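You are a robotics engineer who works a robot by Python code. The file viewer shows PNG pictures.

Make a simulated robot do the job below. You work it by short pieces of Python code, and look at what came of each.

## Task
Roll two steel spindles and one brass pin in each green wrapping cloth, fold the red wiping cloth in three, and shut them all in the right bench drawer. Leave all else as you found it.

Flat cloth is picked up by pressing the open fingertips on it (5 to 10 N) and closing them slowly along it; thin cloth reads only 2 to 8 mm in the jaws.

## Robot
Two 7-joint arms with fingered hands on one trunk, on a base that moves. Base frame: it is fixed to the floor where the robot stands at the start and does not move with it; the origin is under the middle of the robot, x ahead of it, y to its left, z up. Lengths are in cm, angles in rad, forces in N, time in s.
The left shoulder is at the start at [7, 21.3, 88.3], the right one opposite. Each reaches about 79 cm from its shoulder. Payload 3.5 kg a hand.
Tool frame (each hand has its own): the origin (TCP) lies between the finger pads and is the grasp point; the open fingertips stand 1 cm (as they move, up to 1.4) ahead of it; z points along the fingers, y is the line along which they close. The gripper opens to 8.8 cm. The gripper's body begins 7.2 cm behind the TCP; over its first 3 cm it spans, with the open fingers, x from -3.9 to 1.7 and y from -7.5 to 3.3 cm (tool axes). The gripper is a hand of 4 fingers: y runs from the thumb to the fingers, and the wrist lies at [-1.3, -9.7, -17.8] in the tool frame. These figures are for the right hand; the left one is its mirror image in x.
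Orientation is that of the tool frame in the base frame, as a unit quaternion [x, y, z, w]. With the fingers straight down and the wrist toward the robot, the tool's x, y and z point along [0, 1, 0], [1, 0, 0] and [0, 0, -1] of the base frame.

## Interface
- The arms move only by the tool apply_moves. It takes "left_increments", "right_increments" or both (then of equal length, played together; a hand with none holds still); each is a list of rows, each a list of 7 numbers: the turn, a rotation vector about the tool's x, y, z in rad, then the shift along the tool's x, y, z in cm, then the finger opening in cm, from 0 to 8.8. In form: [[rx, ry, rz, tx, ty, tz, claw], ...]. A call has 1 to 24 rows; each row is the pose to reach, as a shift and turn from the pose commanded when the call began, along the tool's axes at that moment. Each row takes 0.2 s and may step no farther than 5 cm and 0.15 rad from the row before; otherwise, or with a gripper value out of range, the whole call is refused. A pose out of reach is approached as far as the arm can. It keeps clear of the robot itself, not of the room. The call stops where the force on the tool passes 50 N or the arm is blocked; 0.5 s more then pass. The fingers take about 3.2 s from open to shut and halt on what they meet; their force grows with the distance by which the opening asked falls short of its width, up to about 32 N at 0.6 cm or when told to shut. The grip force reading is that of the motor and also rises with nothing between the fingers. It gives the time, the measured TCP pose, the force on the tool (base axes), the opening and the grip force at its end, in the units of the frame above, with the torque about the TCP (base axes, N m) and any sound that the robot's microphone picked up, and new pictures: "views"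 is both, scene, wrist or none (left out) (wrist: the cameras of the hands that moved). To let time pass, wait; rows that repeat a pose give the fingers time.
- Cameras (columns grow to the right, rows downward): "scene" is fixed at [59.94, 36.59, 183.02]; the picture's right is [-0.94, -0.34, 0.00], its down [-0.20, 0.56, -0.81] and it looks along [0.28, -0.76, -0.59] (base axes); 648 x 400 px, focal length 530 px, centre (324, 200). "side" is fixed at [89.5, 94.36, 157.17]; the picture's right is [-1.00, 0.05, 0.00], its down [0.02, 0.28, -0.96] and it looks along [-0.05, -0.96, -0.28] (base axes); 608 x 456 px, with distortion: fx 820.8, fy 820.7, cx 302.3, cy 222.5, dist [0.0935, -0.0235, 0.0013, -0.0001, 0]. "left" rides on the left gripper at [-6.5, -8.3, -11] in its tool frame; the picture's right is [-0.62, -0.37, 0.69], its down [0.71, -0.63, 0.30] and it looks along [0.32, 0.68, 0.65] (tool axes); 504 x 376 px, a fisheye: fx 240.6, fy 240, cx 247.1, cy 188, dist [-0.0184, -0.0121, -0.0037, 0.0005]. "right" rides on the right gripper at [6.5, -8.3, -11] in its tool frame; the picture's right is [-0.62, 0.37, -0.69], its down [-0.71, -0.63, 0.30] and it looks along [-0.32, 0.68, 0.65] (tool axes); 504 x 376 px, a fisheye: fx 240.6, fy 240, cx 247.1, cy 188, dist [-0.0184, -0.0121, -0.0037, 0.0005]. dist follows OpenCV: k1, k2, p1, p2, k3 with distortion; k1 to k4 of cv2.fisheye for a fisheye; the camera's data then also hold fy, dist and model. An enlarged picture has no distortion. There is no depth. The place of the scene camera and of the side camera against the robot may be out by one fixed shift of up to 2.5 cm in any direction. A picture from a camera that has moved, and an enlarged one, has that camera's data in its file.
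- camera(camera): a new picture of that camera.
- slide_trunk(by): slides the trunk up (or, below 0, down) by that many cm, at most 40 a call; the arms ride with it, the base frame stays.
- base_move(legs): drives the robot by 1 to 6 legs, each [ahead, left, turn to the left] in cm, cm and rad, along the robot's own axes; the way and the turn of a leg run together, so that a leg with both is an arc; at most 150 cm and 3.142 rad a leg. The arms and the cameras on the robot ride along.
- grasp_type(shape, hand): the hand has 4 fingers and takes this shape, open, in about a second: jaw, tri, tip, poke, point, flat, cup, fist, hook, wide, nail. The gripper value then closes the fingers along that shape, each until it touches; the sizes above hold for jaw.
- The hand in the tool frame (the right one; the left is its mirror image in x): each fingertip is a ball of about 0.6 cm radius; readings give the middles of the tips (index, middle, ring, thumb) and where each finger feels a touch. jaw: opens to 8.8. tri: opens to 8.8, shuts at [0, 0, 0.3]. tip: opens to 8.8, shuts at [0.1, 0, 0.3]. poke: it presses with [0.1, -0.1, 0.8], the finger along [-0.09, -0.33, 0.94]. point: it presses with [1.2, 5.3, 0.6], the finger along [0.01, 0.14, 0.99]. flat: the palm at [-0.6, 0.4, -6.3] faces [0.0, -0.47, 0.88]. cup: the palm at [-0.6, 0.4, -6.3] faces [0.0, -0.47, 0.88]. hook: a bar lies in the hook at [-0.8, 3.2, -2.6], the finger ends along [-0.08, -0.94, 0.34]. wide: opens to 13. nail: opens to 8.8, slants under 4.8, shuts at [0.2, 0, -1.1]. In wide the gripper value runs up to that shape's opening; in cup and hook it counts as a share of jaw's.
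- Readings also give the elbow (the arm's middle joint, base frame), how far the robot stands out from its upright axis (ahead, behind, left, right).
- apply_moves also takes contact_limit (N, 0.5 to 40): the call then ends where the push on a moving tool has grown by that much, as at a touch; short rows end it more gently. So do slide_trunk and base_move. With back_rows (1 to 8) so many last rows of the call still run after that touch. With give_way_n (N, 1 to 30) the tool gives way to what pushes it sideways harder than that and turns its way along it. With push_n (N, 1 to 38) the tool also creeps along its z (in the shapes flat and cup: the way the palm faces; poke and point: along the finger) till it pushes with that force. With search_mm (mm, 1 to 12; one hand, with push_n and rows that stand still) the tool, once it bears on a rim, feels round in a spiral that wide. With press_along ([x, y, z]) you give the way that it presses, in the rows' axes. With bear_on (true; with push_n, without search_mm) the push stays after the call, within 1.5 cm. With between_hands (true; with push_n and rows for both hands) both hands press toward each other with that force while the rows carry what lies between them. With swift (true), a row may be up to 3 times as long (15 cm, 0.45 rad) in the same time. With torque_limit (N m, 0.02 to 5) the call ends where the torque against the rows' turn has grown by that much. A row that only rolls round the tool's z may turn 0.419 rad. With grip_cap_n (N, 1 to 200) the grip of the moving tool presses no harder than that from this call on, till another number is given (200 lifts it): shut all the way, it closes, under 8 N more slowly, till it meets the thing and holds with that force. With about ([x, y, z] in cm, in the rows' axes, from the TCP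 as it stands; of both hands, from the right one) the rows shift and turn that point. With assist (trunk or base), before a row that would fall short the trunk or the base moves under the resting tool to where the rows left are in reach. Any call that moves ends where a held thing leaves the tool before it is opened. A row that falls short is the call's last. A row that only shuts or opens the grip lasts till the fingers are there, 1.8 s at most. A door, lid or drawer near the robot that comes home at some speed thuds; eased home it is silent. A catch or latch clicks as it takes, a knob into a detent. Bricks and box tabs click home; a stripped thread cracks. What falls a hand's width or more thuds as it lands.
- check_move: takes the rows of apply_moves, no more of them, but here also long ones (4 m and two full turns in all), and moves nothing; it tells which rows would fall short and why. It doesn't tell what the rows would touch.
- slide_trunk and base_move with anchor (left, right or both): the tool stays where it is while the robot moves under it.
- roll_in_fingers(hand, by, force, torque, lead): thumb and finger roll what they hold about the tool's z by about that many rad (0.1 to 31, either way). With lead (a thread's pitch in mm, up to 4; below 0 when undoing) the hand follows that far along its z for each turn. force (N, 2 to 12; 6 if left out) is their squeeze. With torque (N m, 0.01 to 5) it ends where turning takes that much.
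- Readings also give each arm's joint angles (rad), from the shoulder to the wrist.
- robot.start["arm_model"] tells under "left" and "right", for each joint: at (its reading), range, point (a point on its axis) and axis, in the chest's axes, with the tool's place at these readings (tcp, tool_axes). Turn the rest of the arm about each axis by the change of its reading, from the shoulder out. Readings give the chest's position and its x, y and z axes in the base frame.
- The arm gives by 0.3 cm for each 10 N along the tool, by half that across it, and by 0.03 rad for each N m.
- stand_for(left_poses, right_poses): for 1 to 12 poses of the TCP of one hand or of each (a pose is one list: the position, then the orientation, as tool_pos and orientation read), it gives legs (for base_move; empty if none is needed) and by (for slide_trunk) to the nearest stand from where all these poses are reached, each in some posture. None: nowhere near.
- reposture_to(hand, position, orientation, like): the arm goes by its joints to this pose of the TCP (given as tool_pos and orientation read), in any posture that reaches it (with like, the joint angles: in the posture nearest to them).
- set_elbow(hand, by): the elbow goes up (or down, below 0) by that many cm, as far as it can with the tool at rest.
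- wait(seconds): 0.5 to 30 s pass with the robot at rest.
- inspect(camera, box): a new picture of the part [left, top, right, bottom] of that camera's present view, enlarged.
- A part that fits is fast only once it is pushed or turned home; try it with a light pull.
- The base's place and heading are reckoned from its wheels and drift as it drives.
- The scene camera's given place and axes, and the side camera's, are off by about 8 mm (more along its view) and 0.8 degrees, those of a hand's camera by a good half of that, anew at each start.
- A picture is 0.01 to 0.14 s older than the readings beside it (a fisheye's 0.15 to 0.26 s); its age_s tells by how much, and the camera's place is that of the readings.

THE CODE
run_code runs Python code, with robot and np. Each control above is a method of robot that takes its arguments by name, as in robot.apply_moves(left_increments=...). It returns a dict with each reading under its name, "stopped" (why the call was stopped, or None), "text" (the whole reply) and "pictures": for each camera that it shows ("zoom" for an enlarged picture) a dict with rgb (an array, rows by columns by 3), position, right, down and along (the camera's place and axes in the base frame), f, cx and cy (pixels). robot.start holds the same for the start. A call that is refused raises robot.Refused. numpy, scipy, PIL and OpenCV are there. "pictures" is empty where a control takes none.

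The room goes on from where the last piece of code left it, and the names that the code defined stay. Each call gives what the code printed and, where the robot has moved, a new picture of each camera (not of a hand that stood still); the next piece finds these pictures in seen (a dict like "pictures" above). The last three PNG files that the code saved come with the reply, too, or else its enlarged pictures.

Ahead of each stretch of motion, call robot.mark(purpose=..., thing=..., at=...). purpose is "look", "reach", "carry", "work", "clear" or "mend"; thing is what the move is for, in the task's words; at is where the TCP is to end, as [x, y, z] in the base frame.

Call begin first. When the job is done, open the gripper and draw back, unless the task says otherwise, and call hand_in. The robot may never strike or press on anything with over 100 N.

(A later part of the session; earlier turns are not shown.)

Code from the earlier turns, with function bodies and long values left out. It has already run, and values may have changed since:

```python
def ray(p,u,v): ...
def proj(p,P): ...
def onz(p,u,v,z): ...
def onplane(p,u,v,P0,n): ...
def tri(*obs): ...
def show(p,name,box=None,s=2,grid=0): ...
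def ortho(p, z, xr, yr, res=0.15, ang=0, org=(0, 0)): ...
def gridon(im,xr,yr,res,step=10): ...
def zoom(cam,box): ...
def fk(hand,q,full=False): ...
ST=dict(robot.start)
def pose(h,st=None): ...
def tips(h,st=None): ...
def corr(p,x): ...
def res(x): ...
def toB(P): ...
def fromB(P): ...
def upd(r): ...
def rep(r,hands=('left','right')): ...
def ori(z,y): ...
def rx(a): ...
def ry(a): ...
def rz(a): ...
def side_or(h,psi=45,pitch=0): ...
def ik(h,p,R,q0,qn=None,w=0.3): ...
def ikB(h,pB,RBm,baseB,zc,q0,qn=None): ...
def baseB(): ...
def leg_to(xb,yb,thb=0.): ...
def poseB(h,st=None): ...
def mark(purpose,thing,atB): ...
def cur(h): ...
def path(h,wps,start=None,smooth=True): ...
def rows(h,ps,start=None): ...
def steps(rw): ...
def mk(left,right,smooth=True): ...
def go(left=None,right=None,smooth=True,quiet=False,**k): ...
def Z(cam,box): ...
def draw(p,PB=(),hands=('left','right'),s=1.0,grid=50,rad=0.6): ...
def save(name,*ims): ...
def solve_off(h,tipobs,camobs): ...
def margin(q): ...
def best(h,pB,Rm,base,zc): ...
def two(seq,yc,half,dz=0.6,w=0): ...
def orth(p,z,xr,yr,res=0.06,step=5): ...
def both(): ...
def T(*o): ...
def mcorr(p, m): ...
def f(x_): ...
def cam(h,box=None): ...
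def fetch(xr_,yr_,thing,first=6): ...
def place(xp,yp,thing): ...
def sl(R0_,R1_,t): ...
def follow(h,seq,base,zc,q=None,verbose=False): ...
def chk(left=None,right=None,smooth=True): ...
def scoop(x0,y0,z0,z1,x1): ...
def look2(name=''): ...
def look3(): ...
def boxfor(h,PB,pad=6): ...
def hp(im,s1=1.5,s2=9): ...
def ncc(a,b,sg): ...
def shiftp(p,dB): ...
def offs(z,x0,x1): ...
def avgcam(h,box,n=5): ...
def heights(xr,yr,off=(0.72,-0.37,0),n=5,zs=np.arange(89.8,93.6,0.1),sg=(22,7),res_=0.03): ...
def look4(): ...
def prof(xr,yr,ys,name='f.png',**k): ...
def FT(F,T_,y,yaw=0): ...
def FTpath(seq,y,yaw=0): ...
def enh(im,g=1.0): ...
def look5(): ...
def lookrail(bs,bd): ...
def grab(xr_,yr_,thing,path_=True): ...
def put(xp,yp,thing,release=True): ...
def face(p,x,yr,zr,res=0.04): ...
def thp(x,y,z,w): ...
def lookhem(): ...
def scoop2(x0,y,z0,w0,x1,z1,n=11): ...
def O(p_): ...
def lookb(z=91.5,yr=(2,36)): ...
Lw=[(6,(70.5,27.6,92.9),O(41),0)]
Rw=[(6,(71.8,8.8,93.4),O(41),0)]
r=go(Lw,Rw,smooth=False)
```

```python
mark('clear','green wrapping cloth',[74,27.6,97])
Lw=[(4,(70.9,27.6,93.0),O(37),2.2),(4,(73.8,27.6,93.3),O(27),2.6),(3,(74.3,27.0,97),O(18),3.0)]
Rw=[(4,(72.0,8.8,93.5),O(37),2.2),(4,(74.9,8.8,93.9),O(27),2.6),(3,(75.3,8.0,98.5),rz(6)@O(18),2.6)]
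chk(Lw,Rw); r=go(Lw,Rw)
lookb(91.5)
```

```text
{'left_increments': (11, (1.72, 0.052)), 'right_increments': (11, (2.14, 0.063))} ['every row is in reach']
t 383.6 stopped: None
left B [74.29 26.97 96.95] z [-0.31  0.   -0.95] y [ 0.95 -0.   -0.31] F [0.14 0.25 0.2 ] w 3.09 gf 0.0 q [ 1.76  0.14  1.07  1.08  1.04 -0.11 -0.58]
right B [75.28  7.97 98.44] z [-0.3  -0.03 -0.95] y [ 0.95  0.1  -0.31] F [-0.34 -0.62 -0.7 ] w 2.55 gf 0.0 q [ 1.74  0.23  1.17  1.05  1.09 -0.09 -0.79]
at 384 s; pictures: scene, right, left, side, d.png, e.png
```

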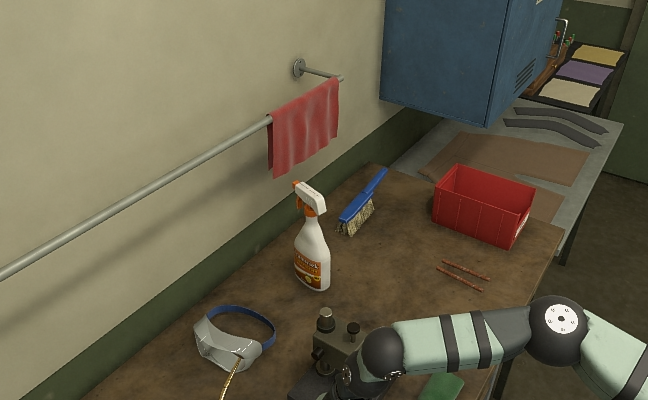

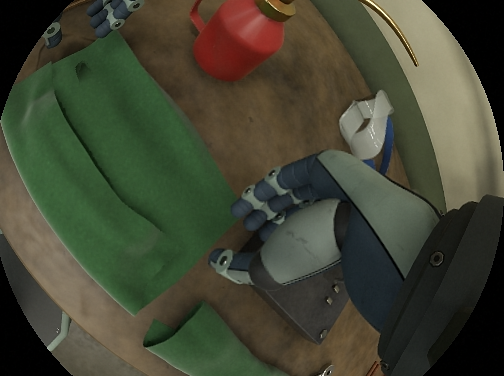

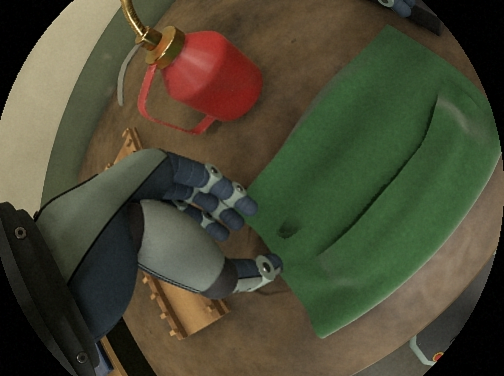

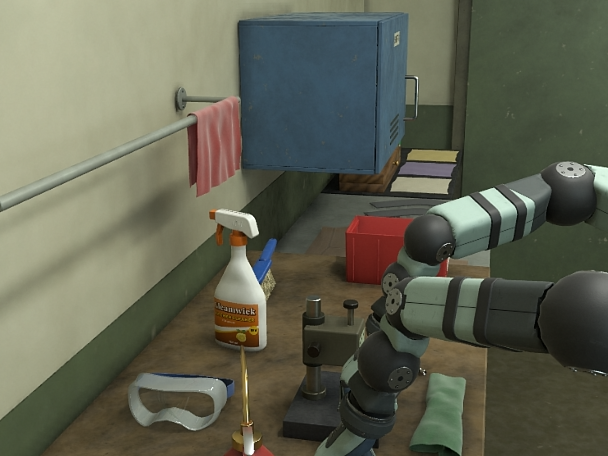

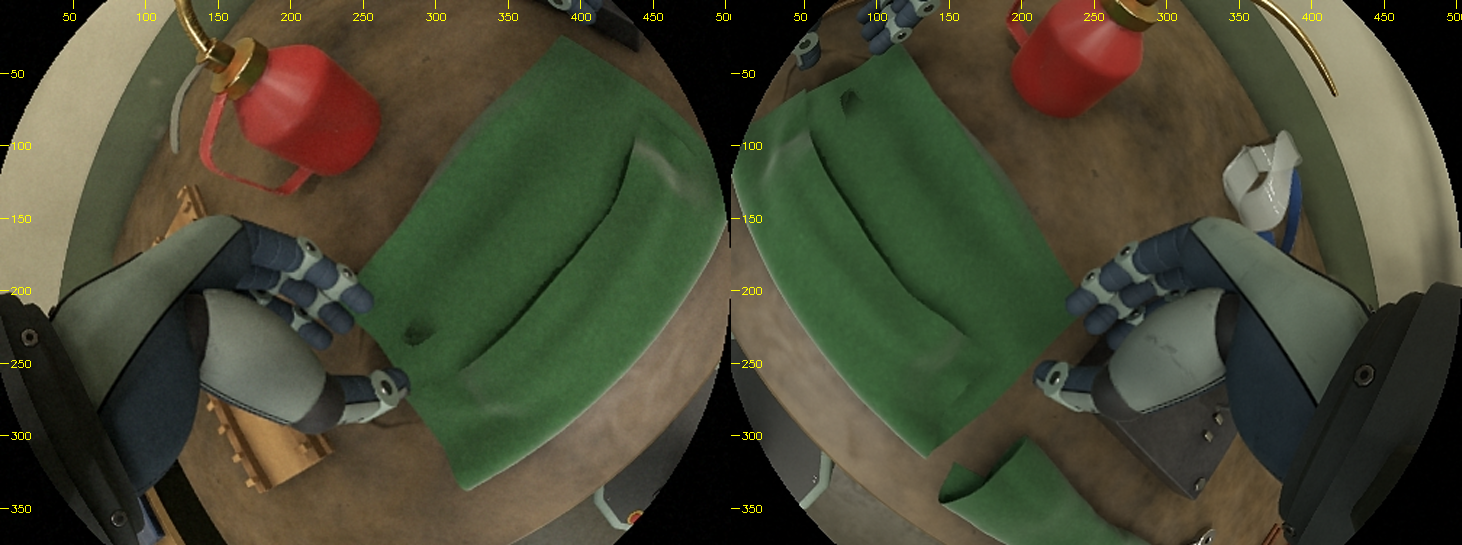

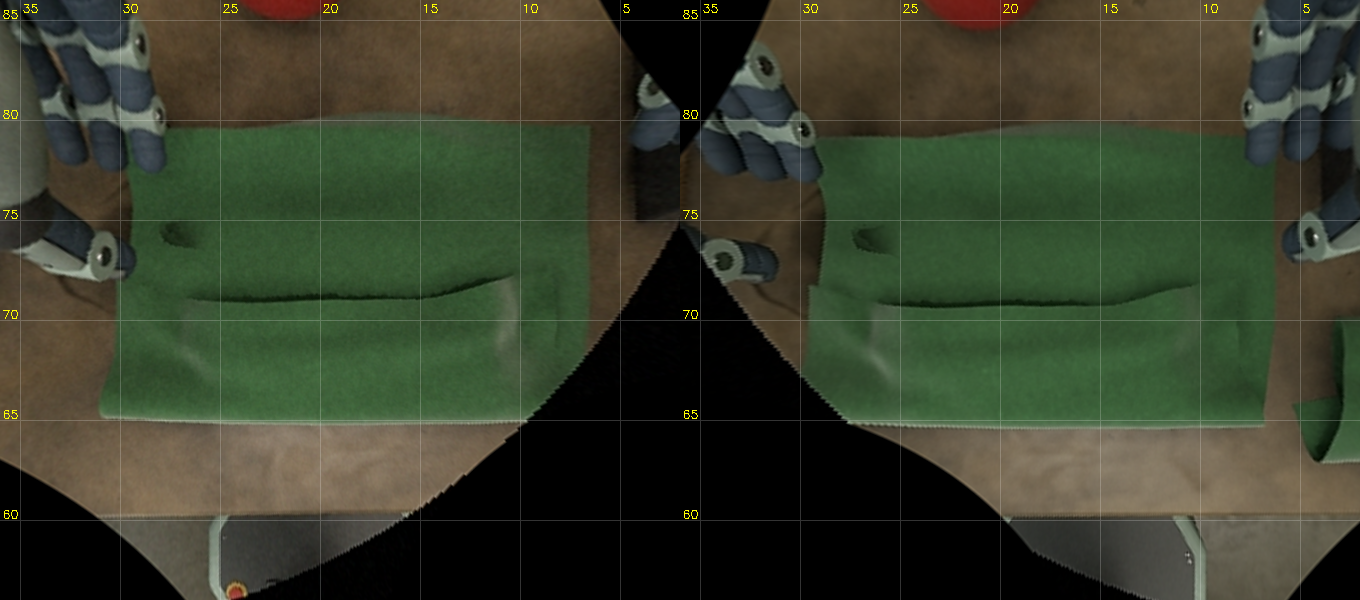

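```python
mark('work','green wrapping cloth',[68,17.7,91.8])
Y=17.7
Lw=[(6,)+FT((70.8,94.3),(65.3,95.6),Y),(5,)+FT((70.7,90.87),(65.2,92.17),Y)]
Rw=[(6,(75.0,5.4,101.8),rz(12)@O(14),2.6),(5,None,None,2.6)]
chk(Lw,Rw); r=go(Lw,Rw)
print(np.round([toB(t) for t in tips('left')],2))
def look6(ys=(15,13,11,8)):
    c=cam('right',[40,40,260,300]); b=cam('left',[180,60,440,340]); save('d.png',draw(b,s=1.5,hands=()),draw(c,s=1.5,hands=()))
    save('e.png',orth(cam('left'),91.2,(58,88),(2,36),0.05),orth(shiftp(cam('right'),(-0.72,0.37,0)),91.2,(58,88),(2,36),0.05))
    if ys: prof((62,77),(7,17),list(ys))
look6()
```

```text
{'left_increments': (11, (2.81, 0.014)), 'right_increments': (11, (1.07, 0.021))} ['every row is in reach']
t 387.0 stopped: None
left B [68.04 17.62 91.8 ] z [-0.23  0.   -0.97] y [ 0.97 -0.   -0.23] F [0.05 0.54 0.1 ] w 4.35 gf 0.0 q [ 1.67  0.    1.11  1.29  1.04  0.19 -0.26]
right B [ 74.96   5.4  101.8 ] z [-0.23 -0.05 -0.97] y [ 0.95  0.2  -0.24] F [-0.28 -0.81 -0.9 ] w 2.55 gf 0.2 q [ 1.83  0.37  1.18  1.24  1.05 -0.06 -0.87]
[[70.73 17.14 90.88]
 [70.67 18.58 90.86]
 [70.88 19.94 91.22]
 [65.27 17.59 92.21]]
at 387 s; pictures: scene, right, left, side, d.png, e.png, f.png
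```

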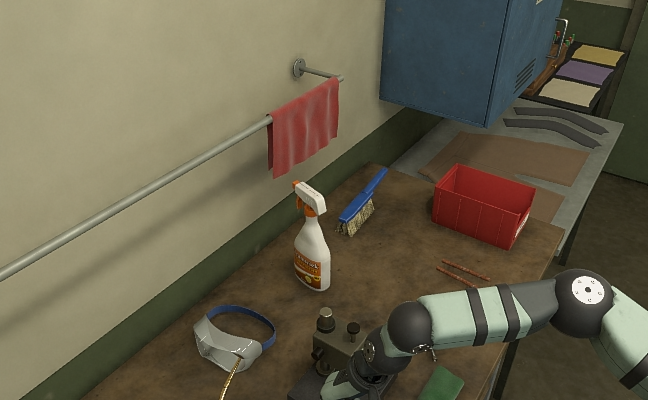

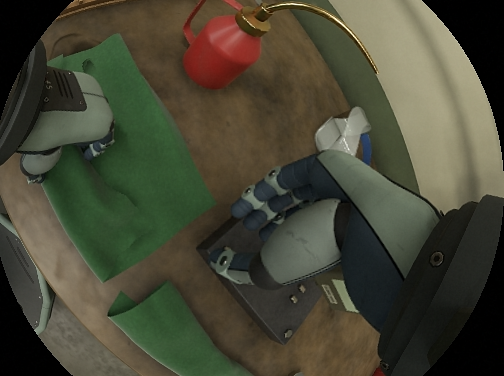

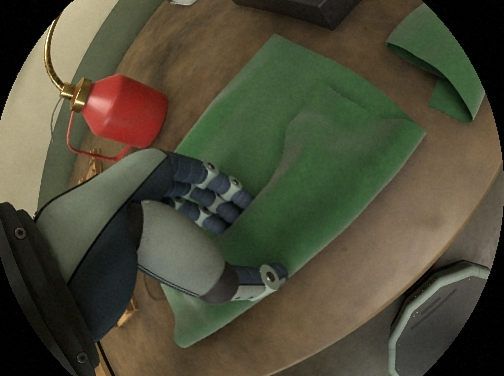

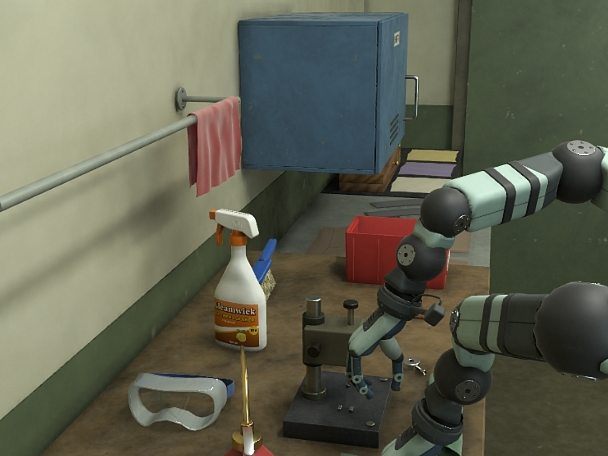

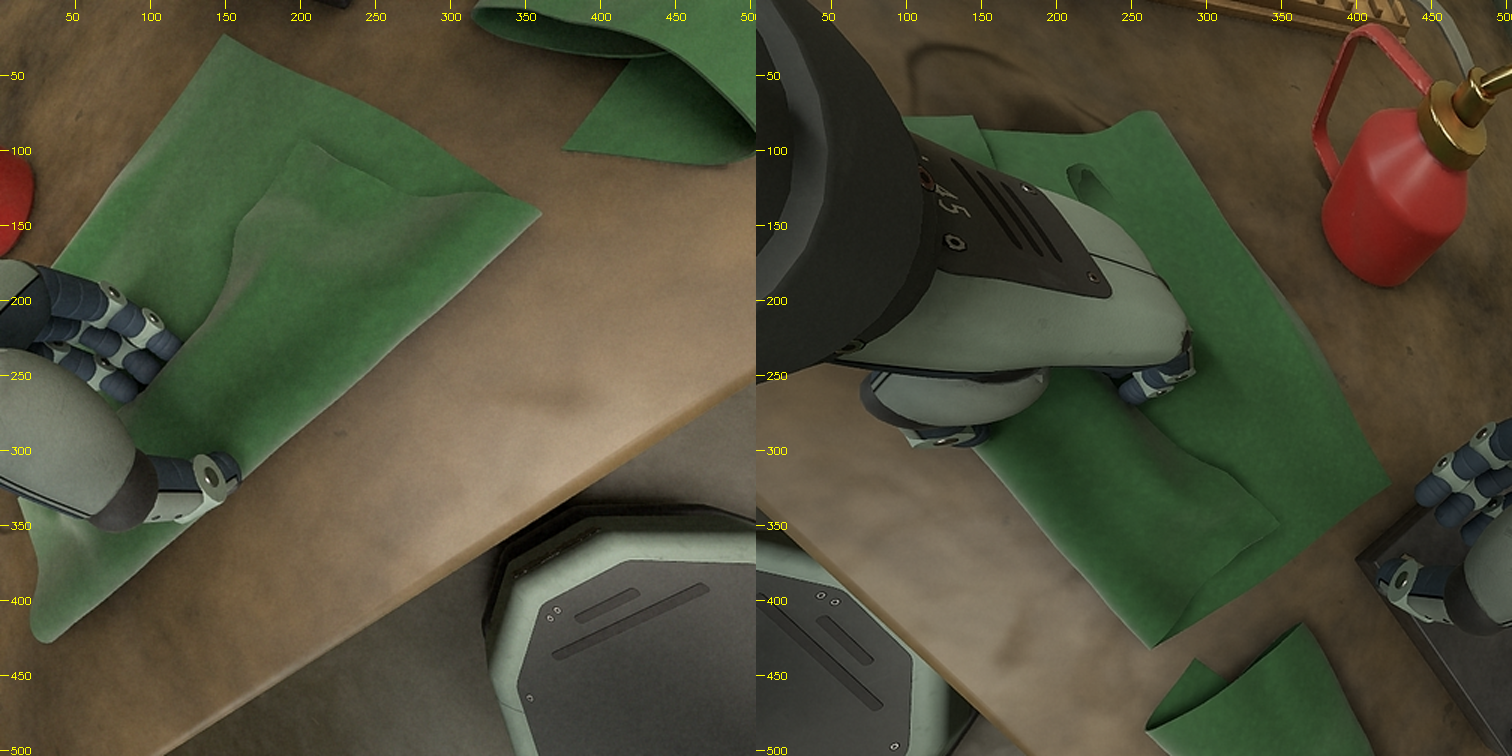

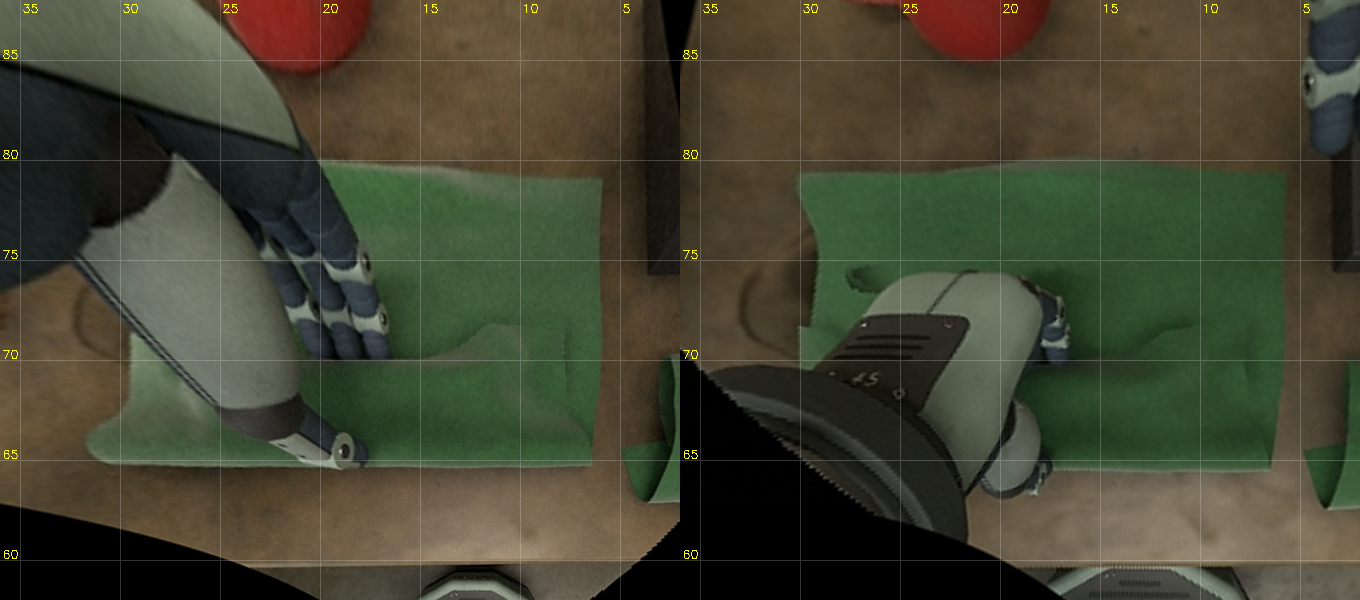

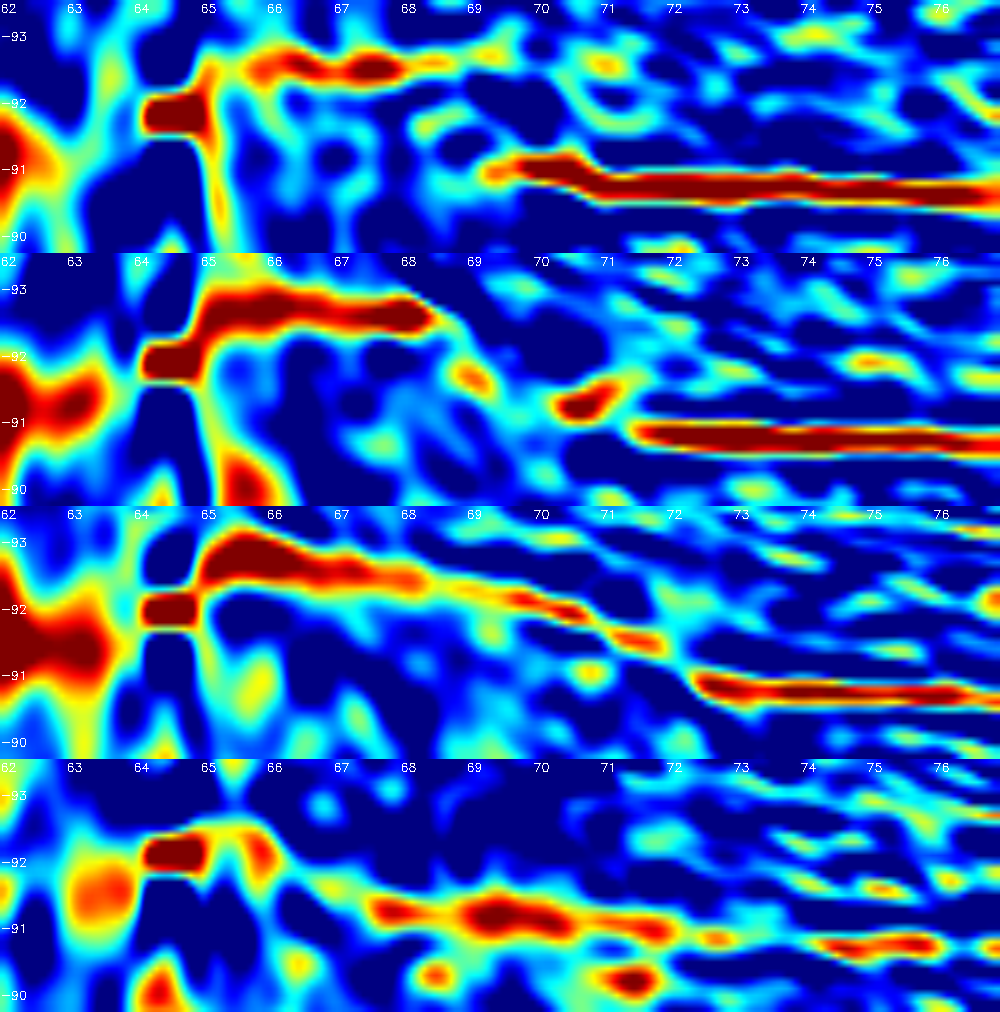

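```python
P=[(2,)+FT((71.6,90.75),(65.5,92.05),Y)]+FTpath([(0,(71.6,90.75),(65.5,92.05)),(7,(71.65,90.72),(68.4,92.1))],Y)
print([round(p[3],2) for p in P])
r=go(P,smooth=False)
print(np.round([toB(t) for t in tips('left')],2))
look6()
```

```text
[4.99, 4.59, 4.2, 3.81, 3.42, 3.03, 2.65, 2.28]
t 389.3 stopped: None
left B [70.31 17.72 91.84] z [-0.39 -0.01 -0.92] y [ 0.92 -0.   -0.39] F [1.96 0.05 4.5 ] w 2.35 gf 10.6 q [ 1.63 -0.12  1.06  0.89  1.06 -0.15 -0.47]
[[71.77 17.24 90.92]
 [71.72 18.65 91.01]
 [71.68 19.95 91.17]
 [68.93 17.71 92.33]]
at 390 s; pictures: scene, left, side, d.png, e.png, f.png
```

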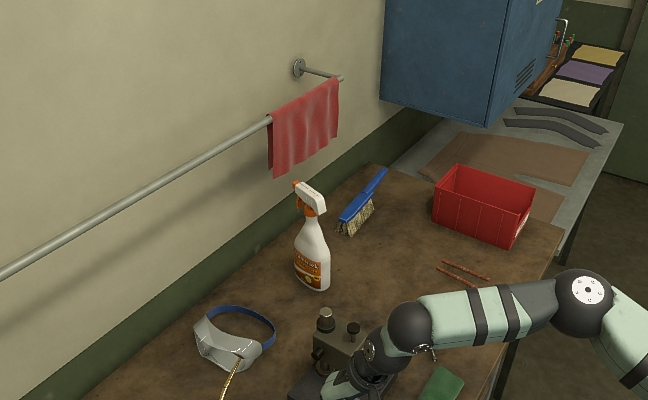

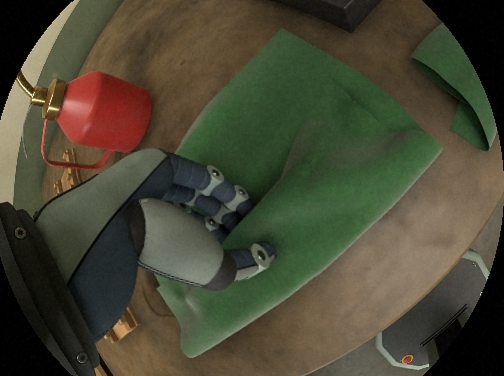

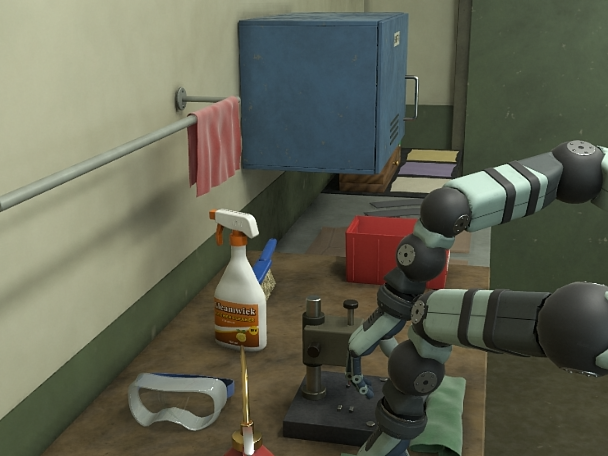

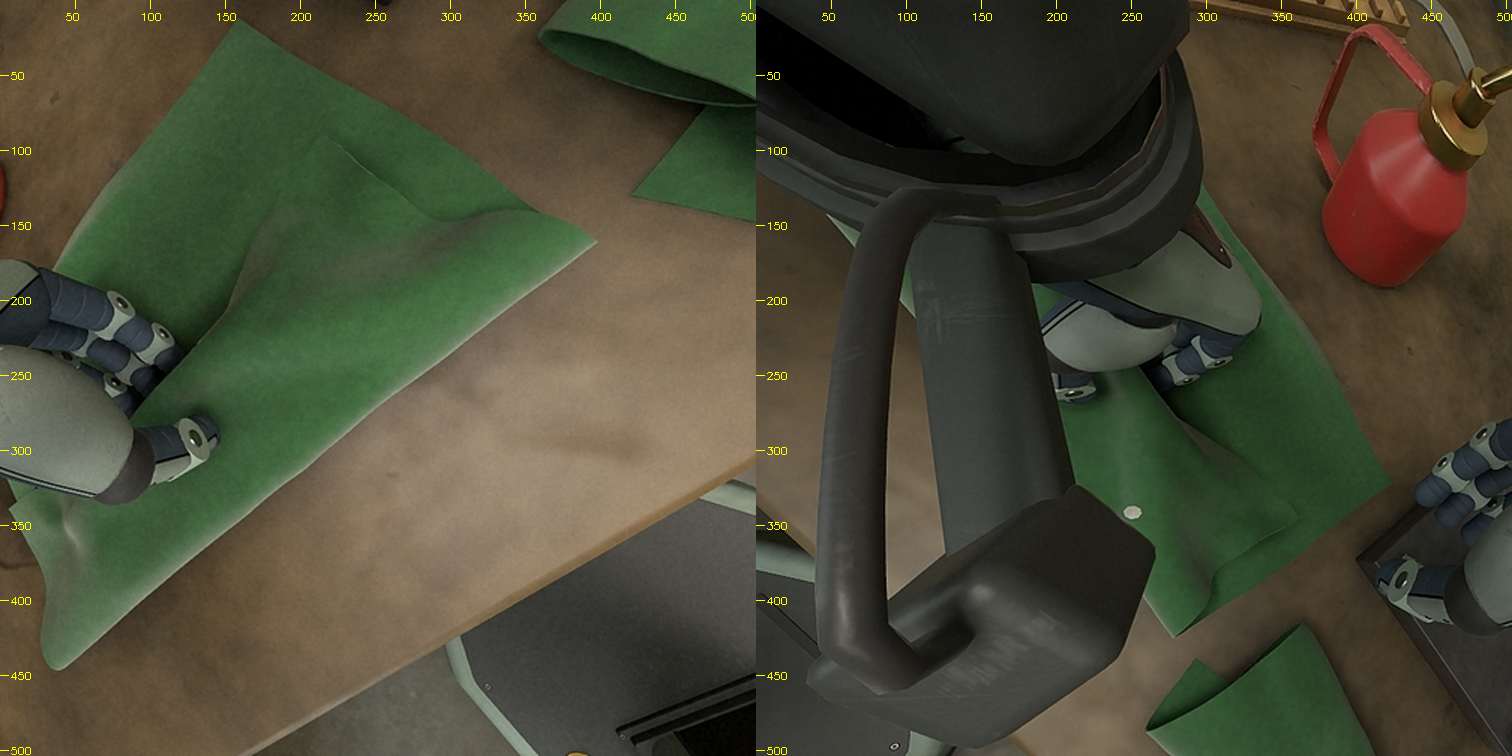

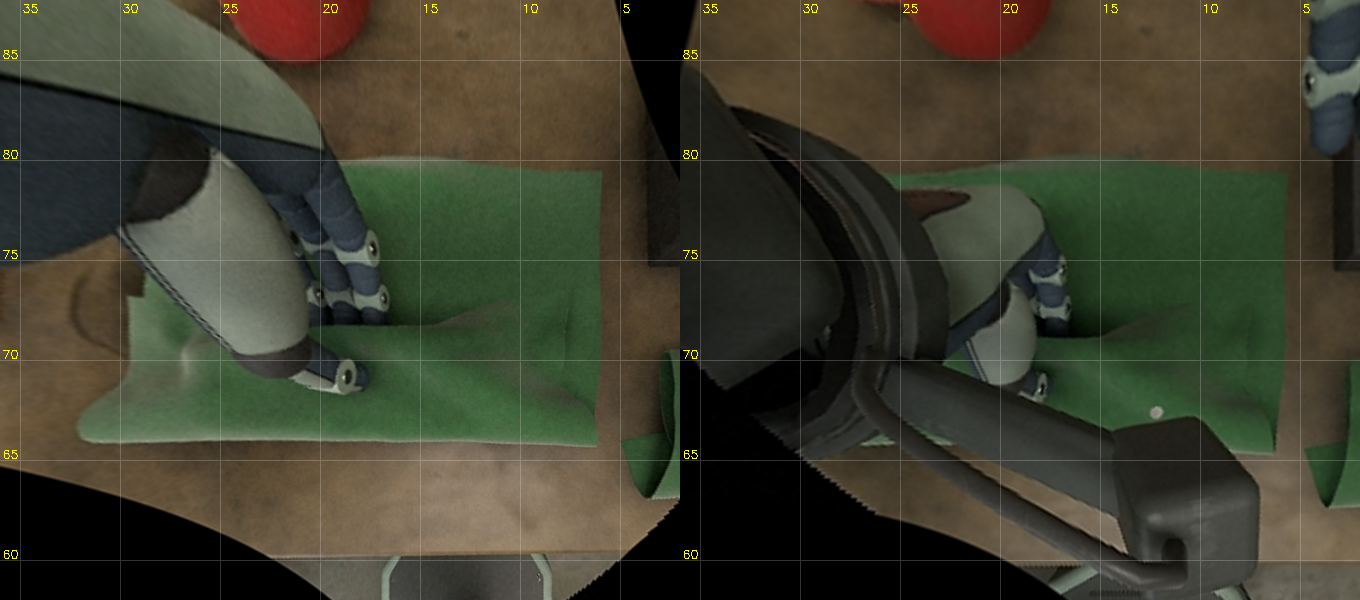

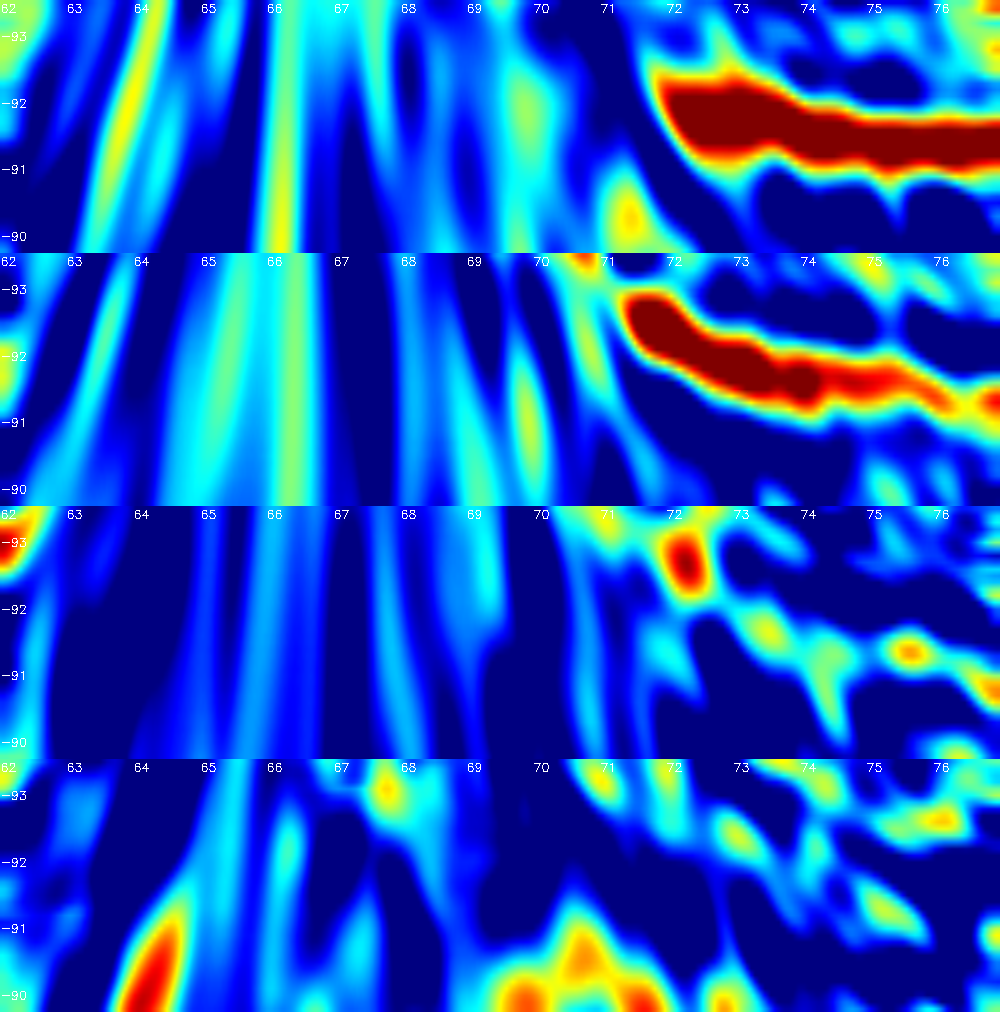

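```python
P=[(2,)+FT((71.75,90.85),(68.2,92.95),Y),(3,)+FT((71.75,90.82),(66.6,92.8),Y),(2,)+FT((71.75,90.8),(66.4,92.1),Y)]
P+=[(7,)+FT((75.0,90.9),(69.65,92.15),Y)[:2]+(P[-1][3],)]
print([round(p[3],2) for p in P])
r=go(P,smooth=False)
print(np.round([toB(t) for t in tips('left')],2))
look6()
```

```text
[2.87, 4.27, 4.26, 4.26]
t 393.6 stopped: None
left B [72.22 17.69 91.75] z [-0.23  0.01 -0.97] y [ 0.97  0.   -0.23] F [-0.8  -0.13  4.  ] w 4.25 gf 0.0 q [ 1.74 -0.15  0.82  1.08  0.83 -0.08 -0.22]
left_touch [None, None, None, [0.07, -2.47, 0.83]]
['left_touch: [-, -, -, [0.07, -2.47, 0.83]]']
[[74.94 17.22 90.87]
 [74.9  18.58 90.8 ]
 [74.83 20.   91.1 ]
 [69.47 17.62 92.06]]
at 394 s; pictures: scene, left, side, d.png, e.png, f.png
```

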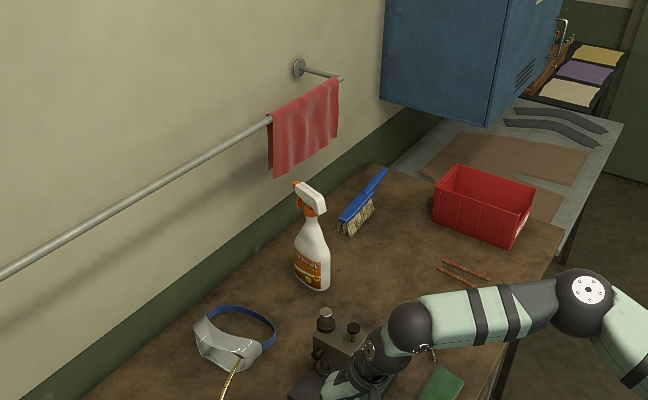

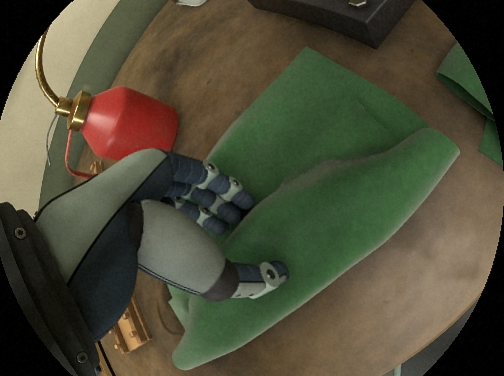

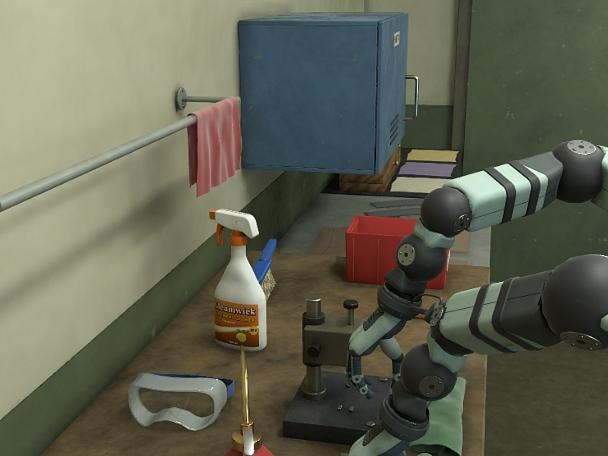

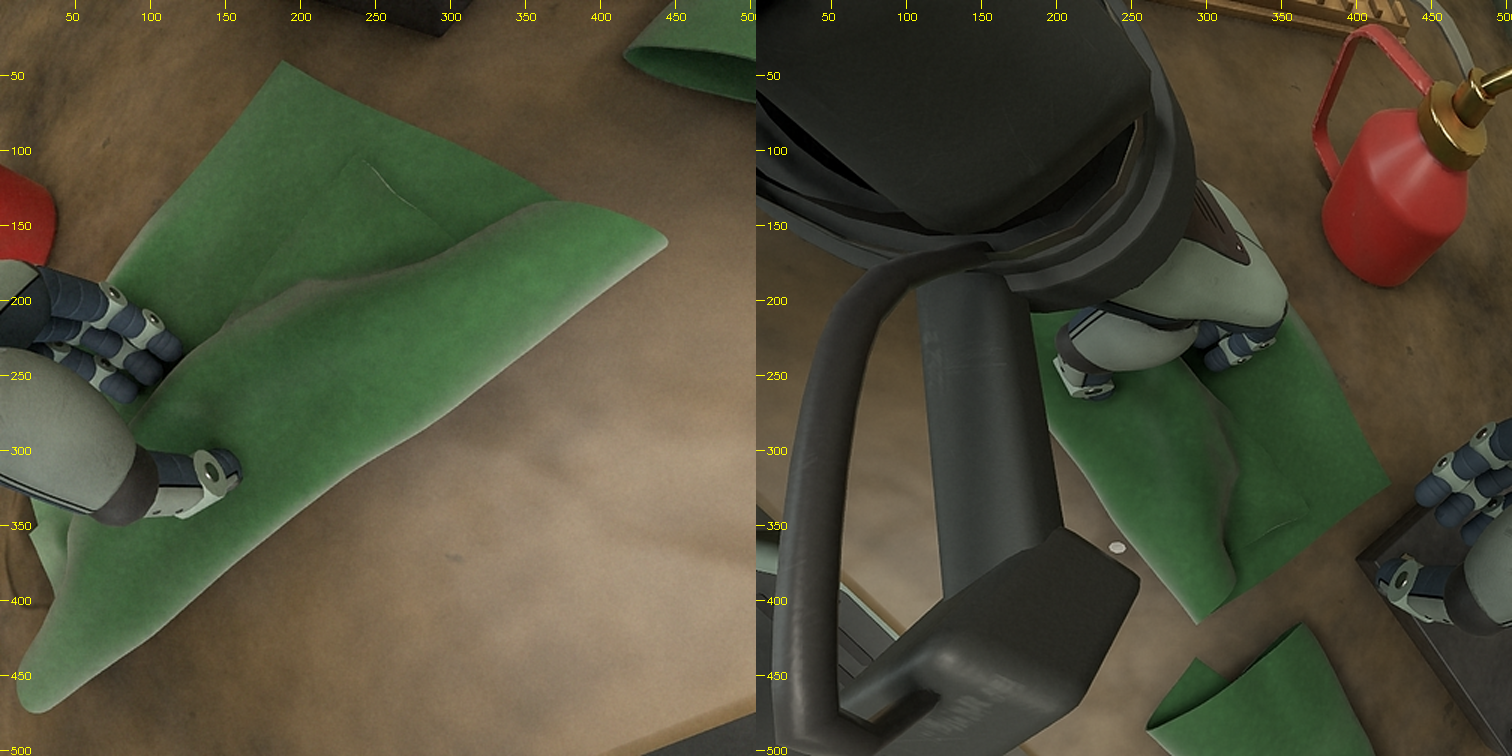

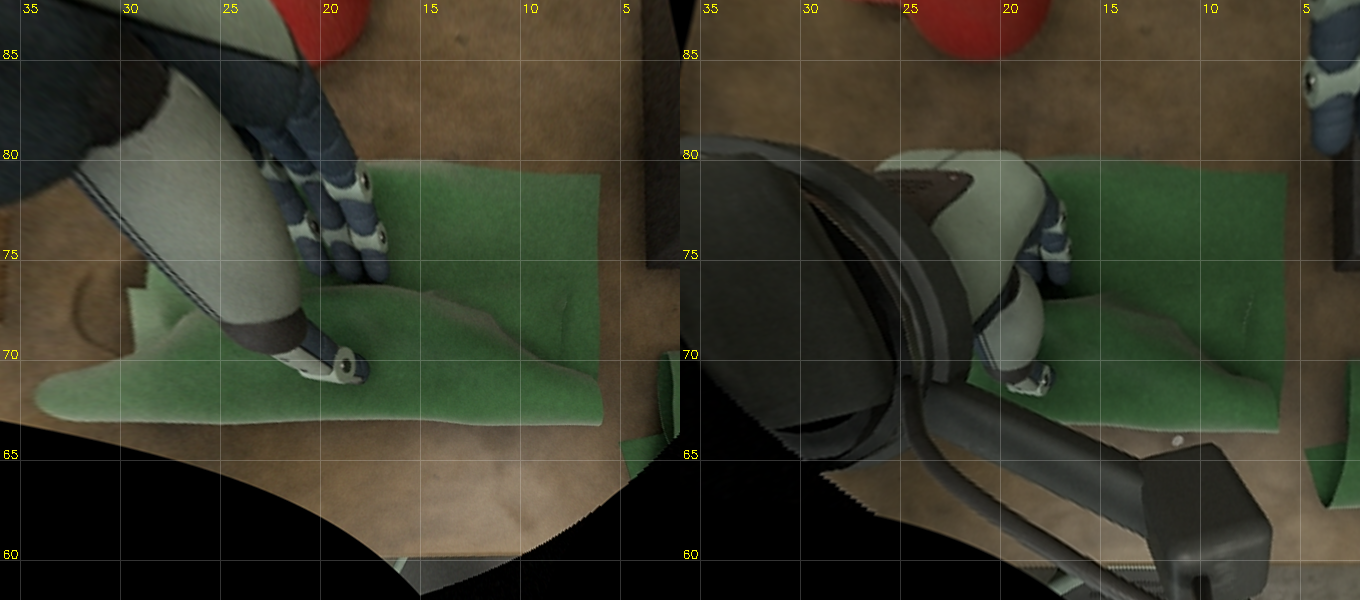

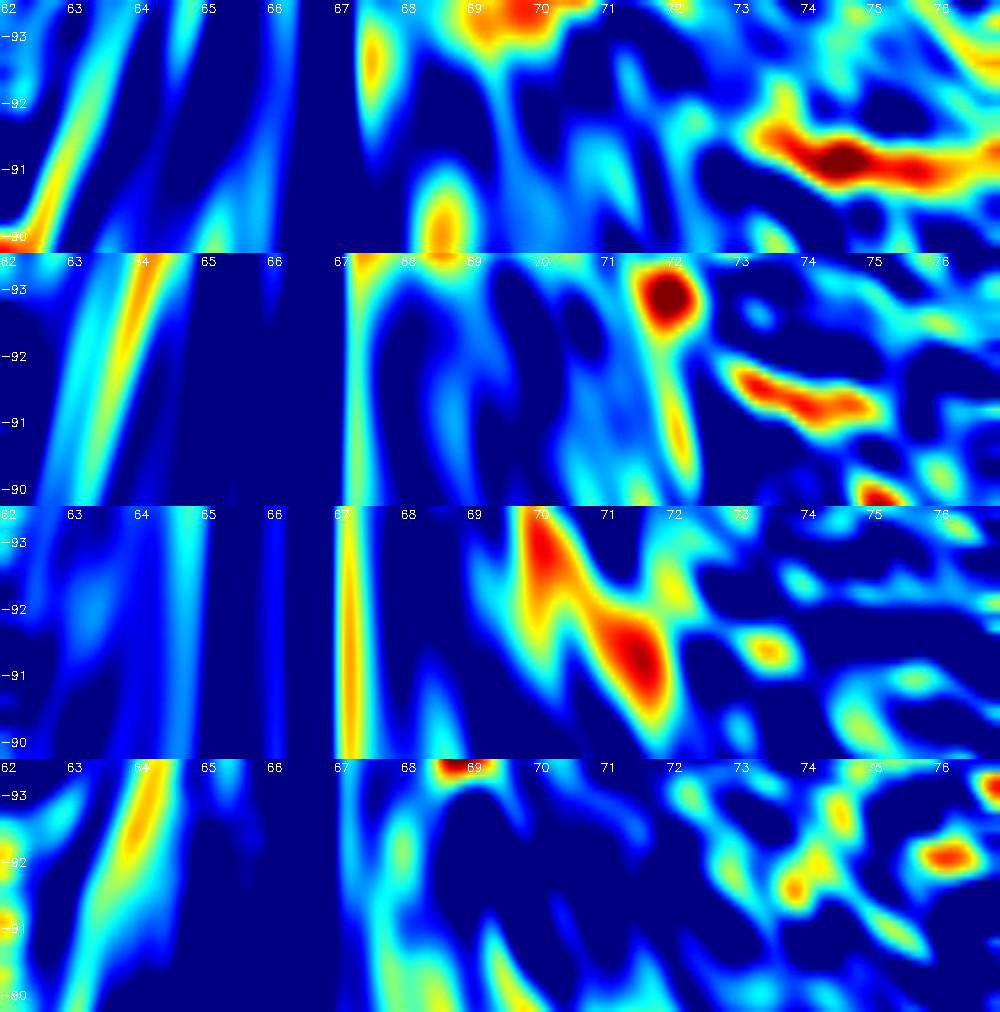

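```python
r=go([(3,)+FT((74.7,90.9),(70.9,92.85),Y),(8,)+FT((71.4,90.9),(67.6,92.85),Y)],smooth=False)
print(np.round([toB(t) for t in tips('left')],2))
look6(None)
b2=cam('left',[235,110,355,250]); save('f.png',enh(draw(b2,s=1.5,hands=())).astype(np.uint8))
```

```text
t 395.1 stopped: stopped in row 6 (left hand): the held thing left the tool; the commanded pose is now the measured one
left B [72.17 17.66 91.9 ] z [-0.46 -0.   -0.89] y [ 0.89 -0.   -0.46] F [-0.1  -0.03 -0.2 ] w 2.86 gf 0.0 q [ 1.63 -0.3   0.68  0.6   0.9  -0.58 -0.4 ]
[[73.82 17.19 90.65]
 [73.89 18.57 90.67]
 [74.   19.94 91.  ]
 [70.09 17.71 92.74]]
at 395 s; pictures: scene, left, side, d.png, e.png, f.png
```

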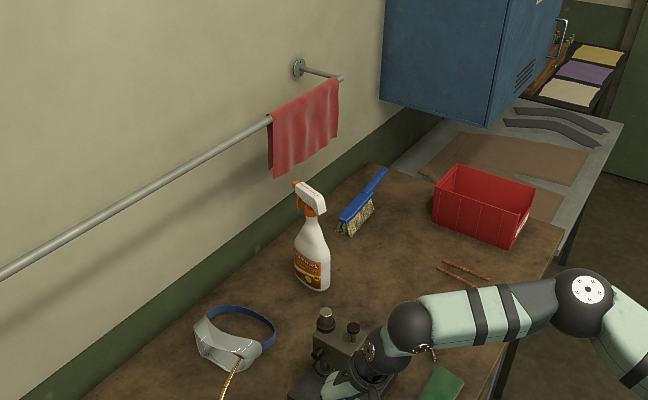

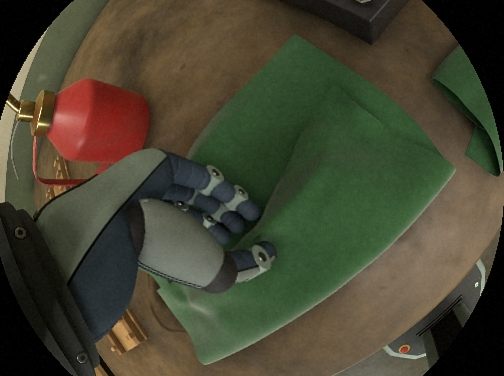

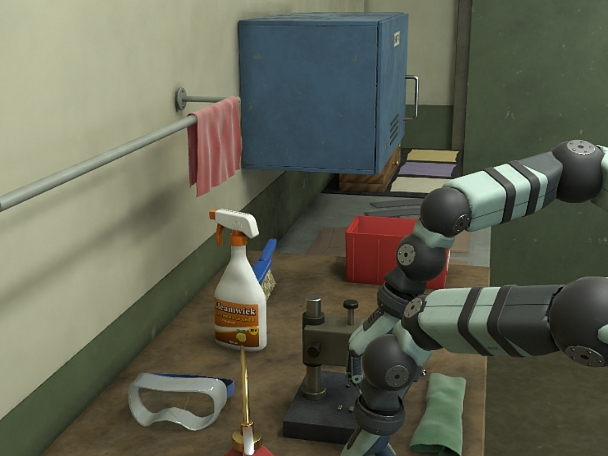

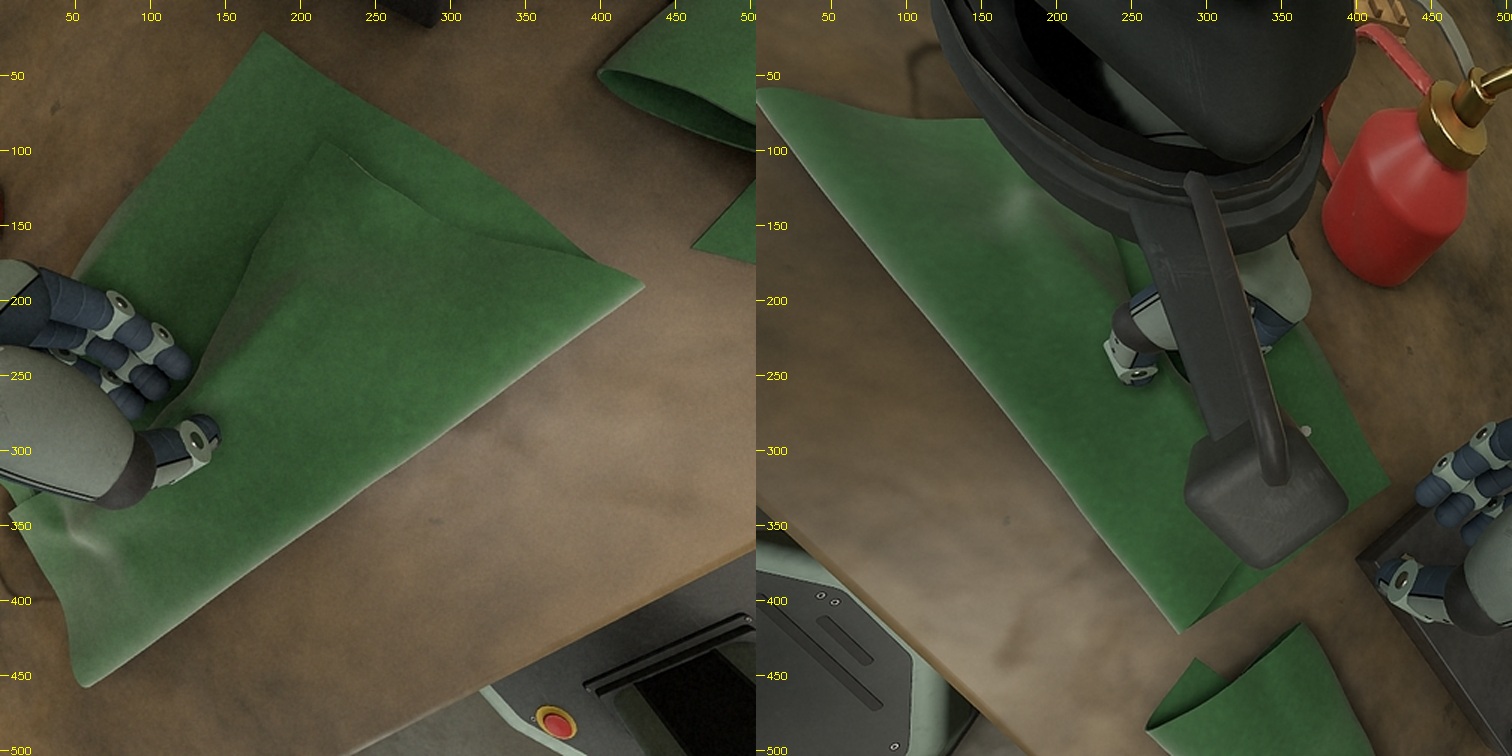

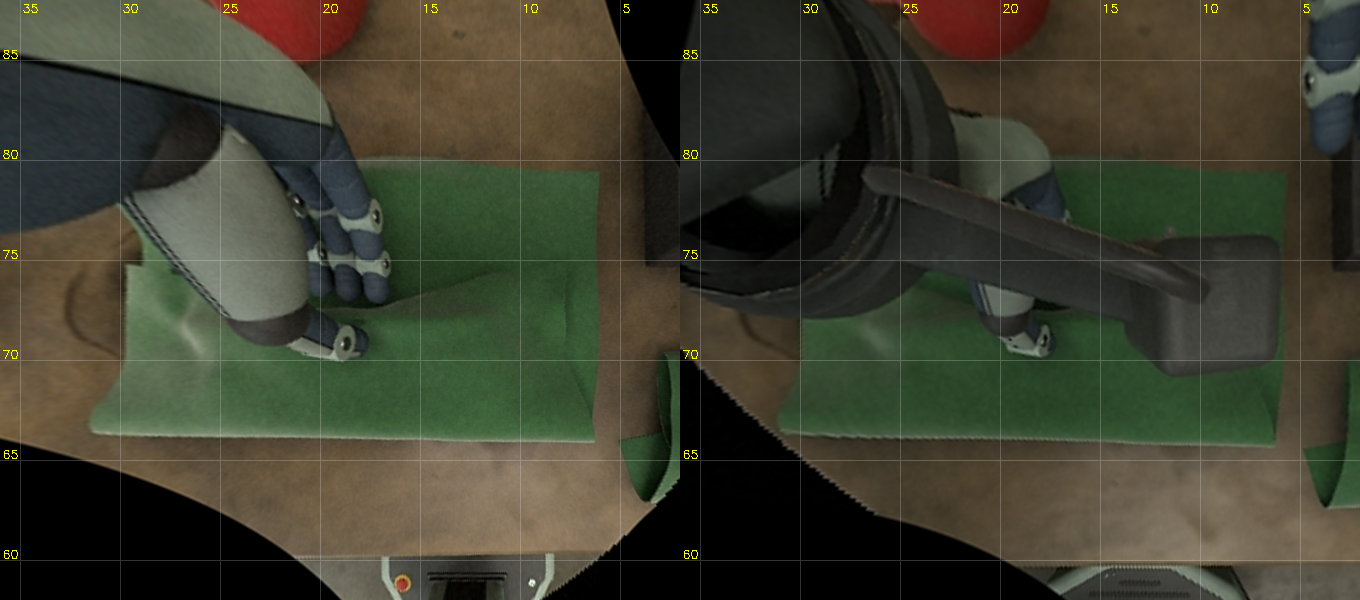

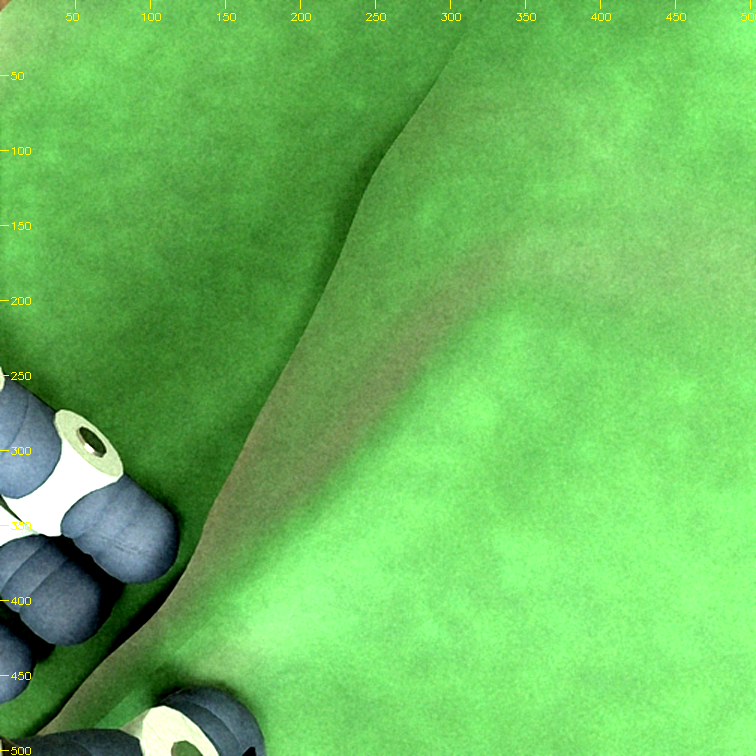

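```python
mark('work','green wrapping cloth',[74,17.7,91.8])
P=[(3,)+FT((73.3,90.8),(67.6,92.95),Y),(2,)+FT((73.1,90.75),(66.9,92.1),Y)]
r=go(P,smooth=False,quiet=True); print(r['stopped'])
P=FTpath([(0,(73.1,90.75),(66.9,92.1)),(6,(73.1,90.7),(69.5,92.1))],Y)
print([round(p[3],2) for p in P])
r=go(P,smooth=False)
print(np.round([toB(t) for t in tips('left')],2))
look6(None)
```

```text
None
[4.67, 4.26, 3.84, 3.43, 3.02, 2.61]
t 398.1 stopped: None
left B [71.53 17.64 91.81] z [-0.36 -0.   -0.93] y [ 0.93  0.   -0.36] F [ 1.61 -0.16  4.9 ] w 2.14 gf 0.7 q [ 1.68 -0.17  0.87  0.89  0.92 -0.26 -0.35]
[[72.84 17.12 91.01]
 [73.09 18.51 90.93]
 [72.66 19.91 91.29]
 [70.17 17.64 92.06]]
at 398 s; pictures: scene, left, side, d.png, e.png
```

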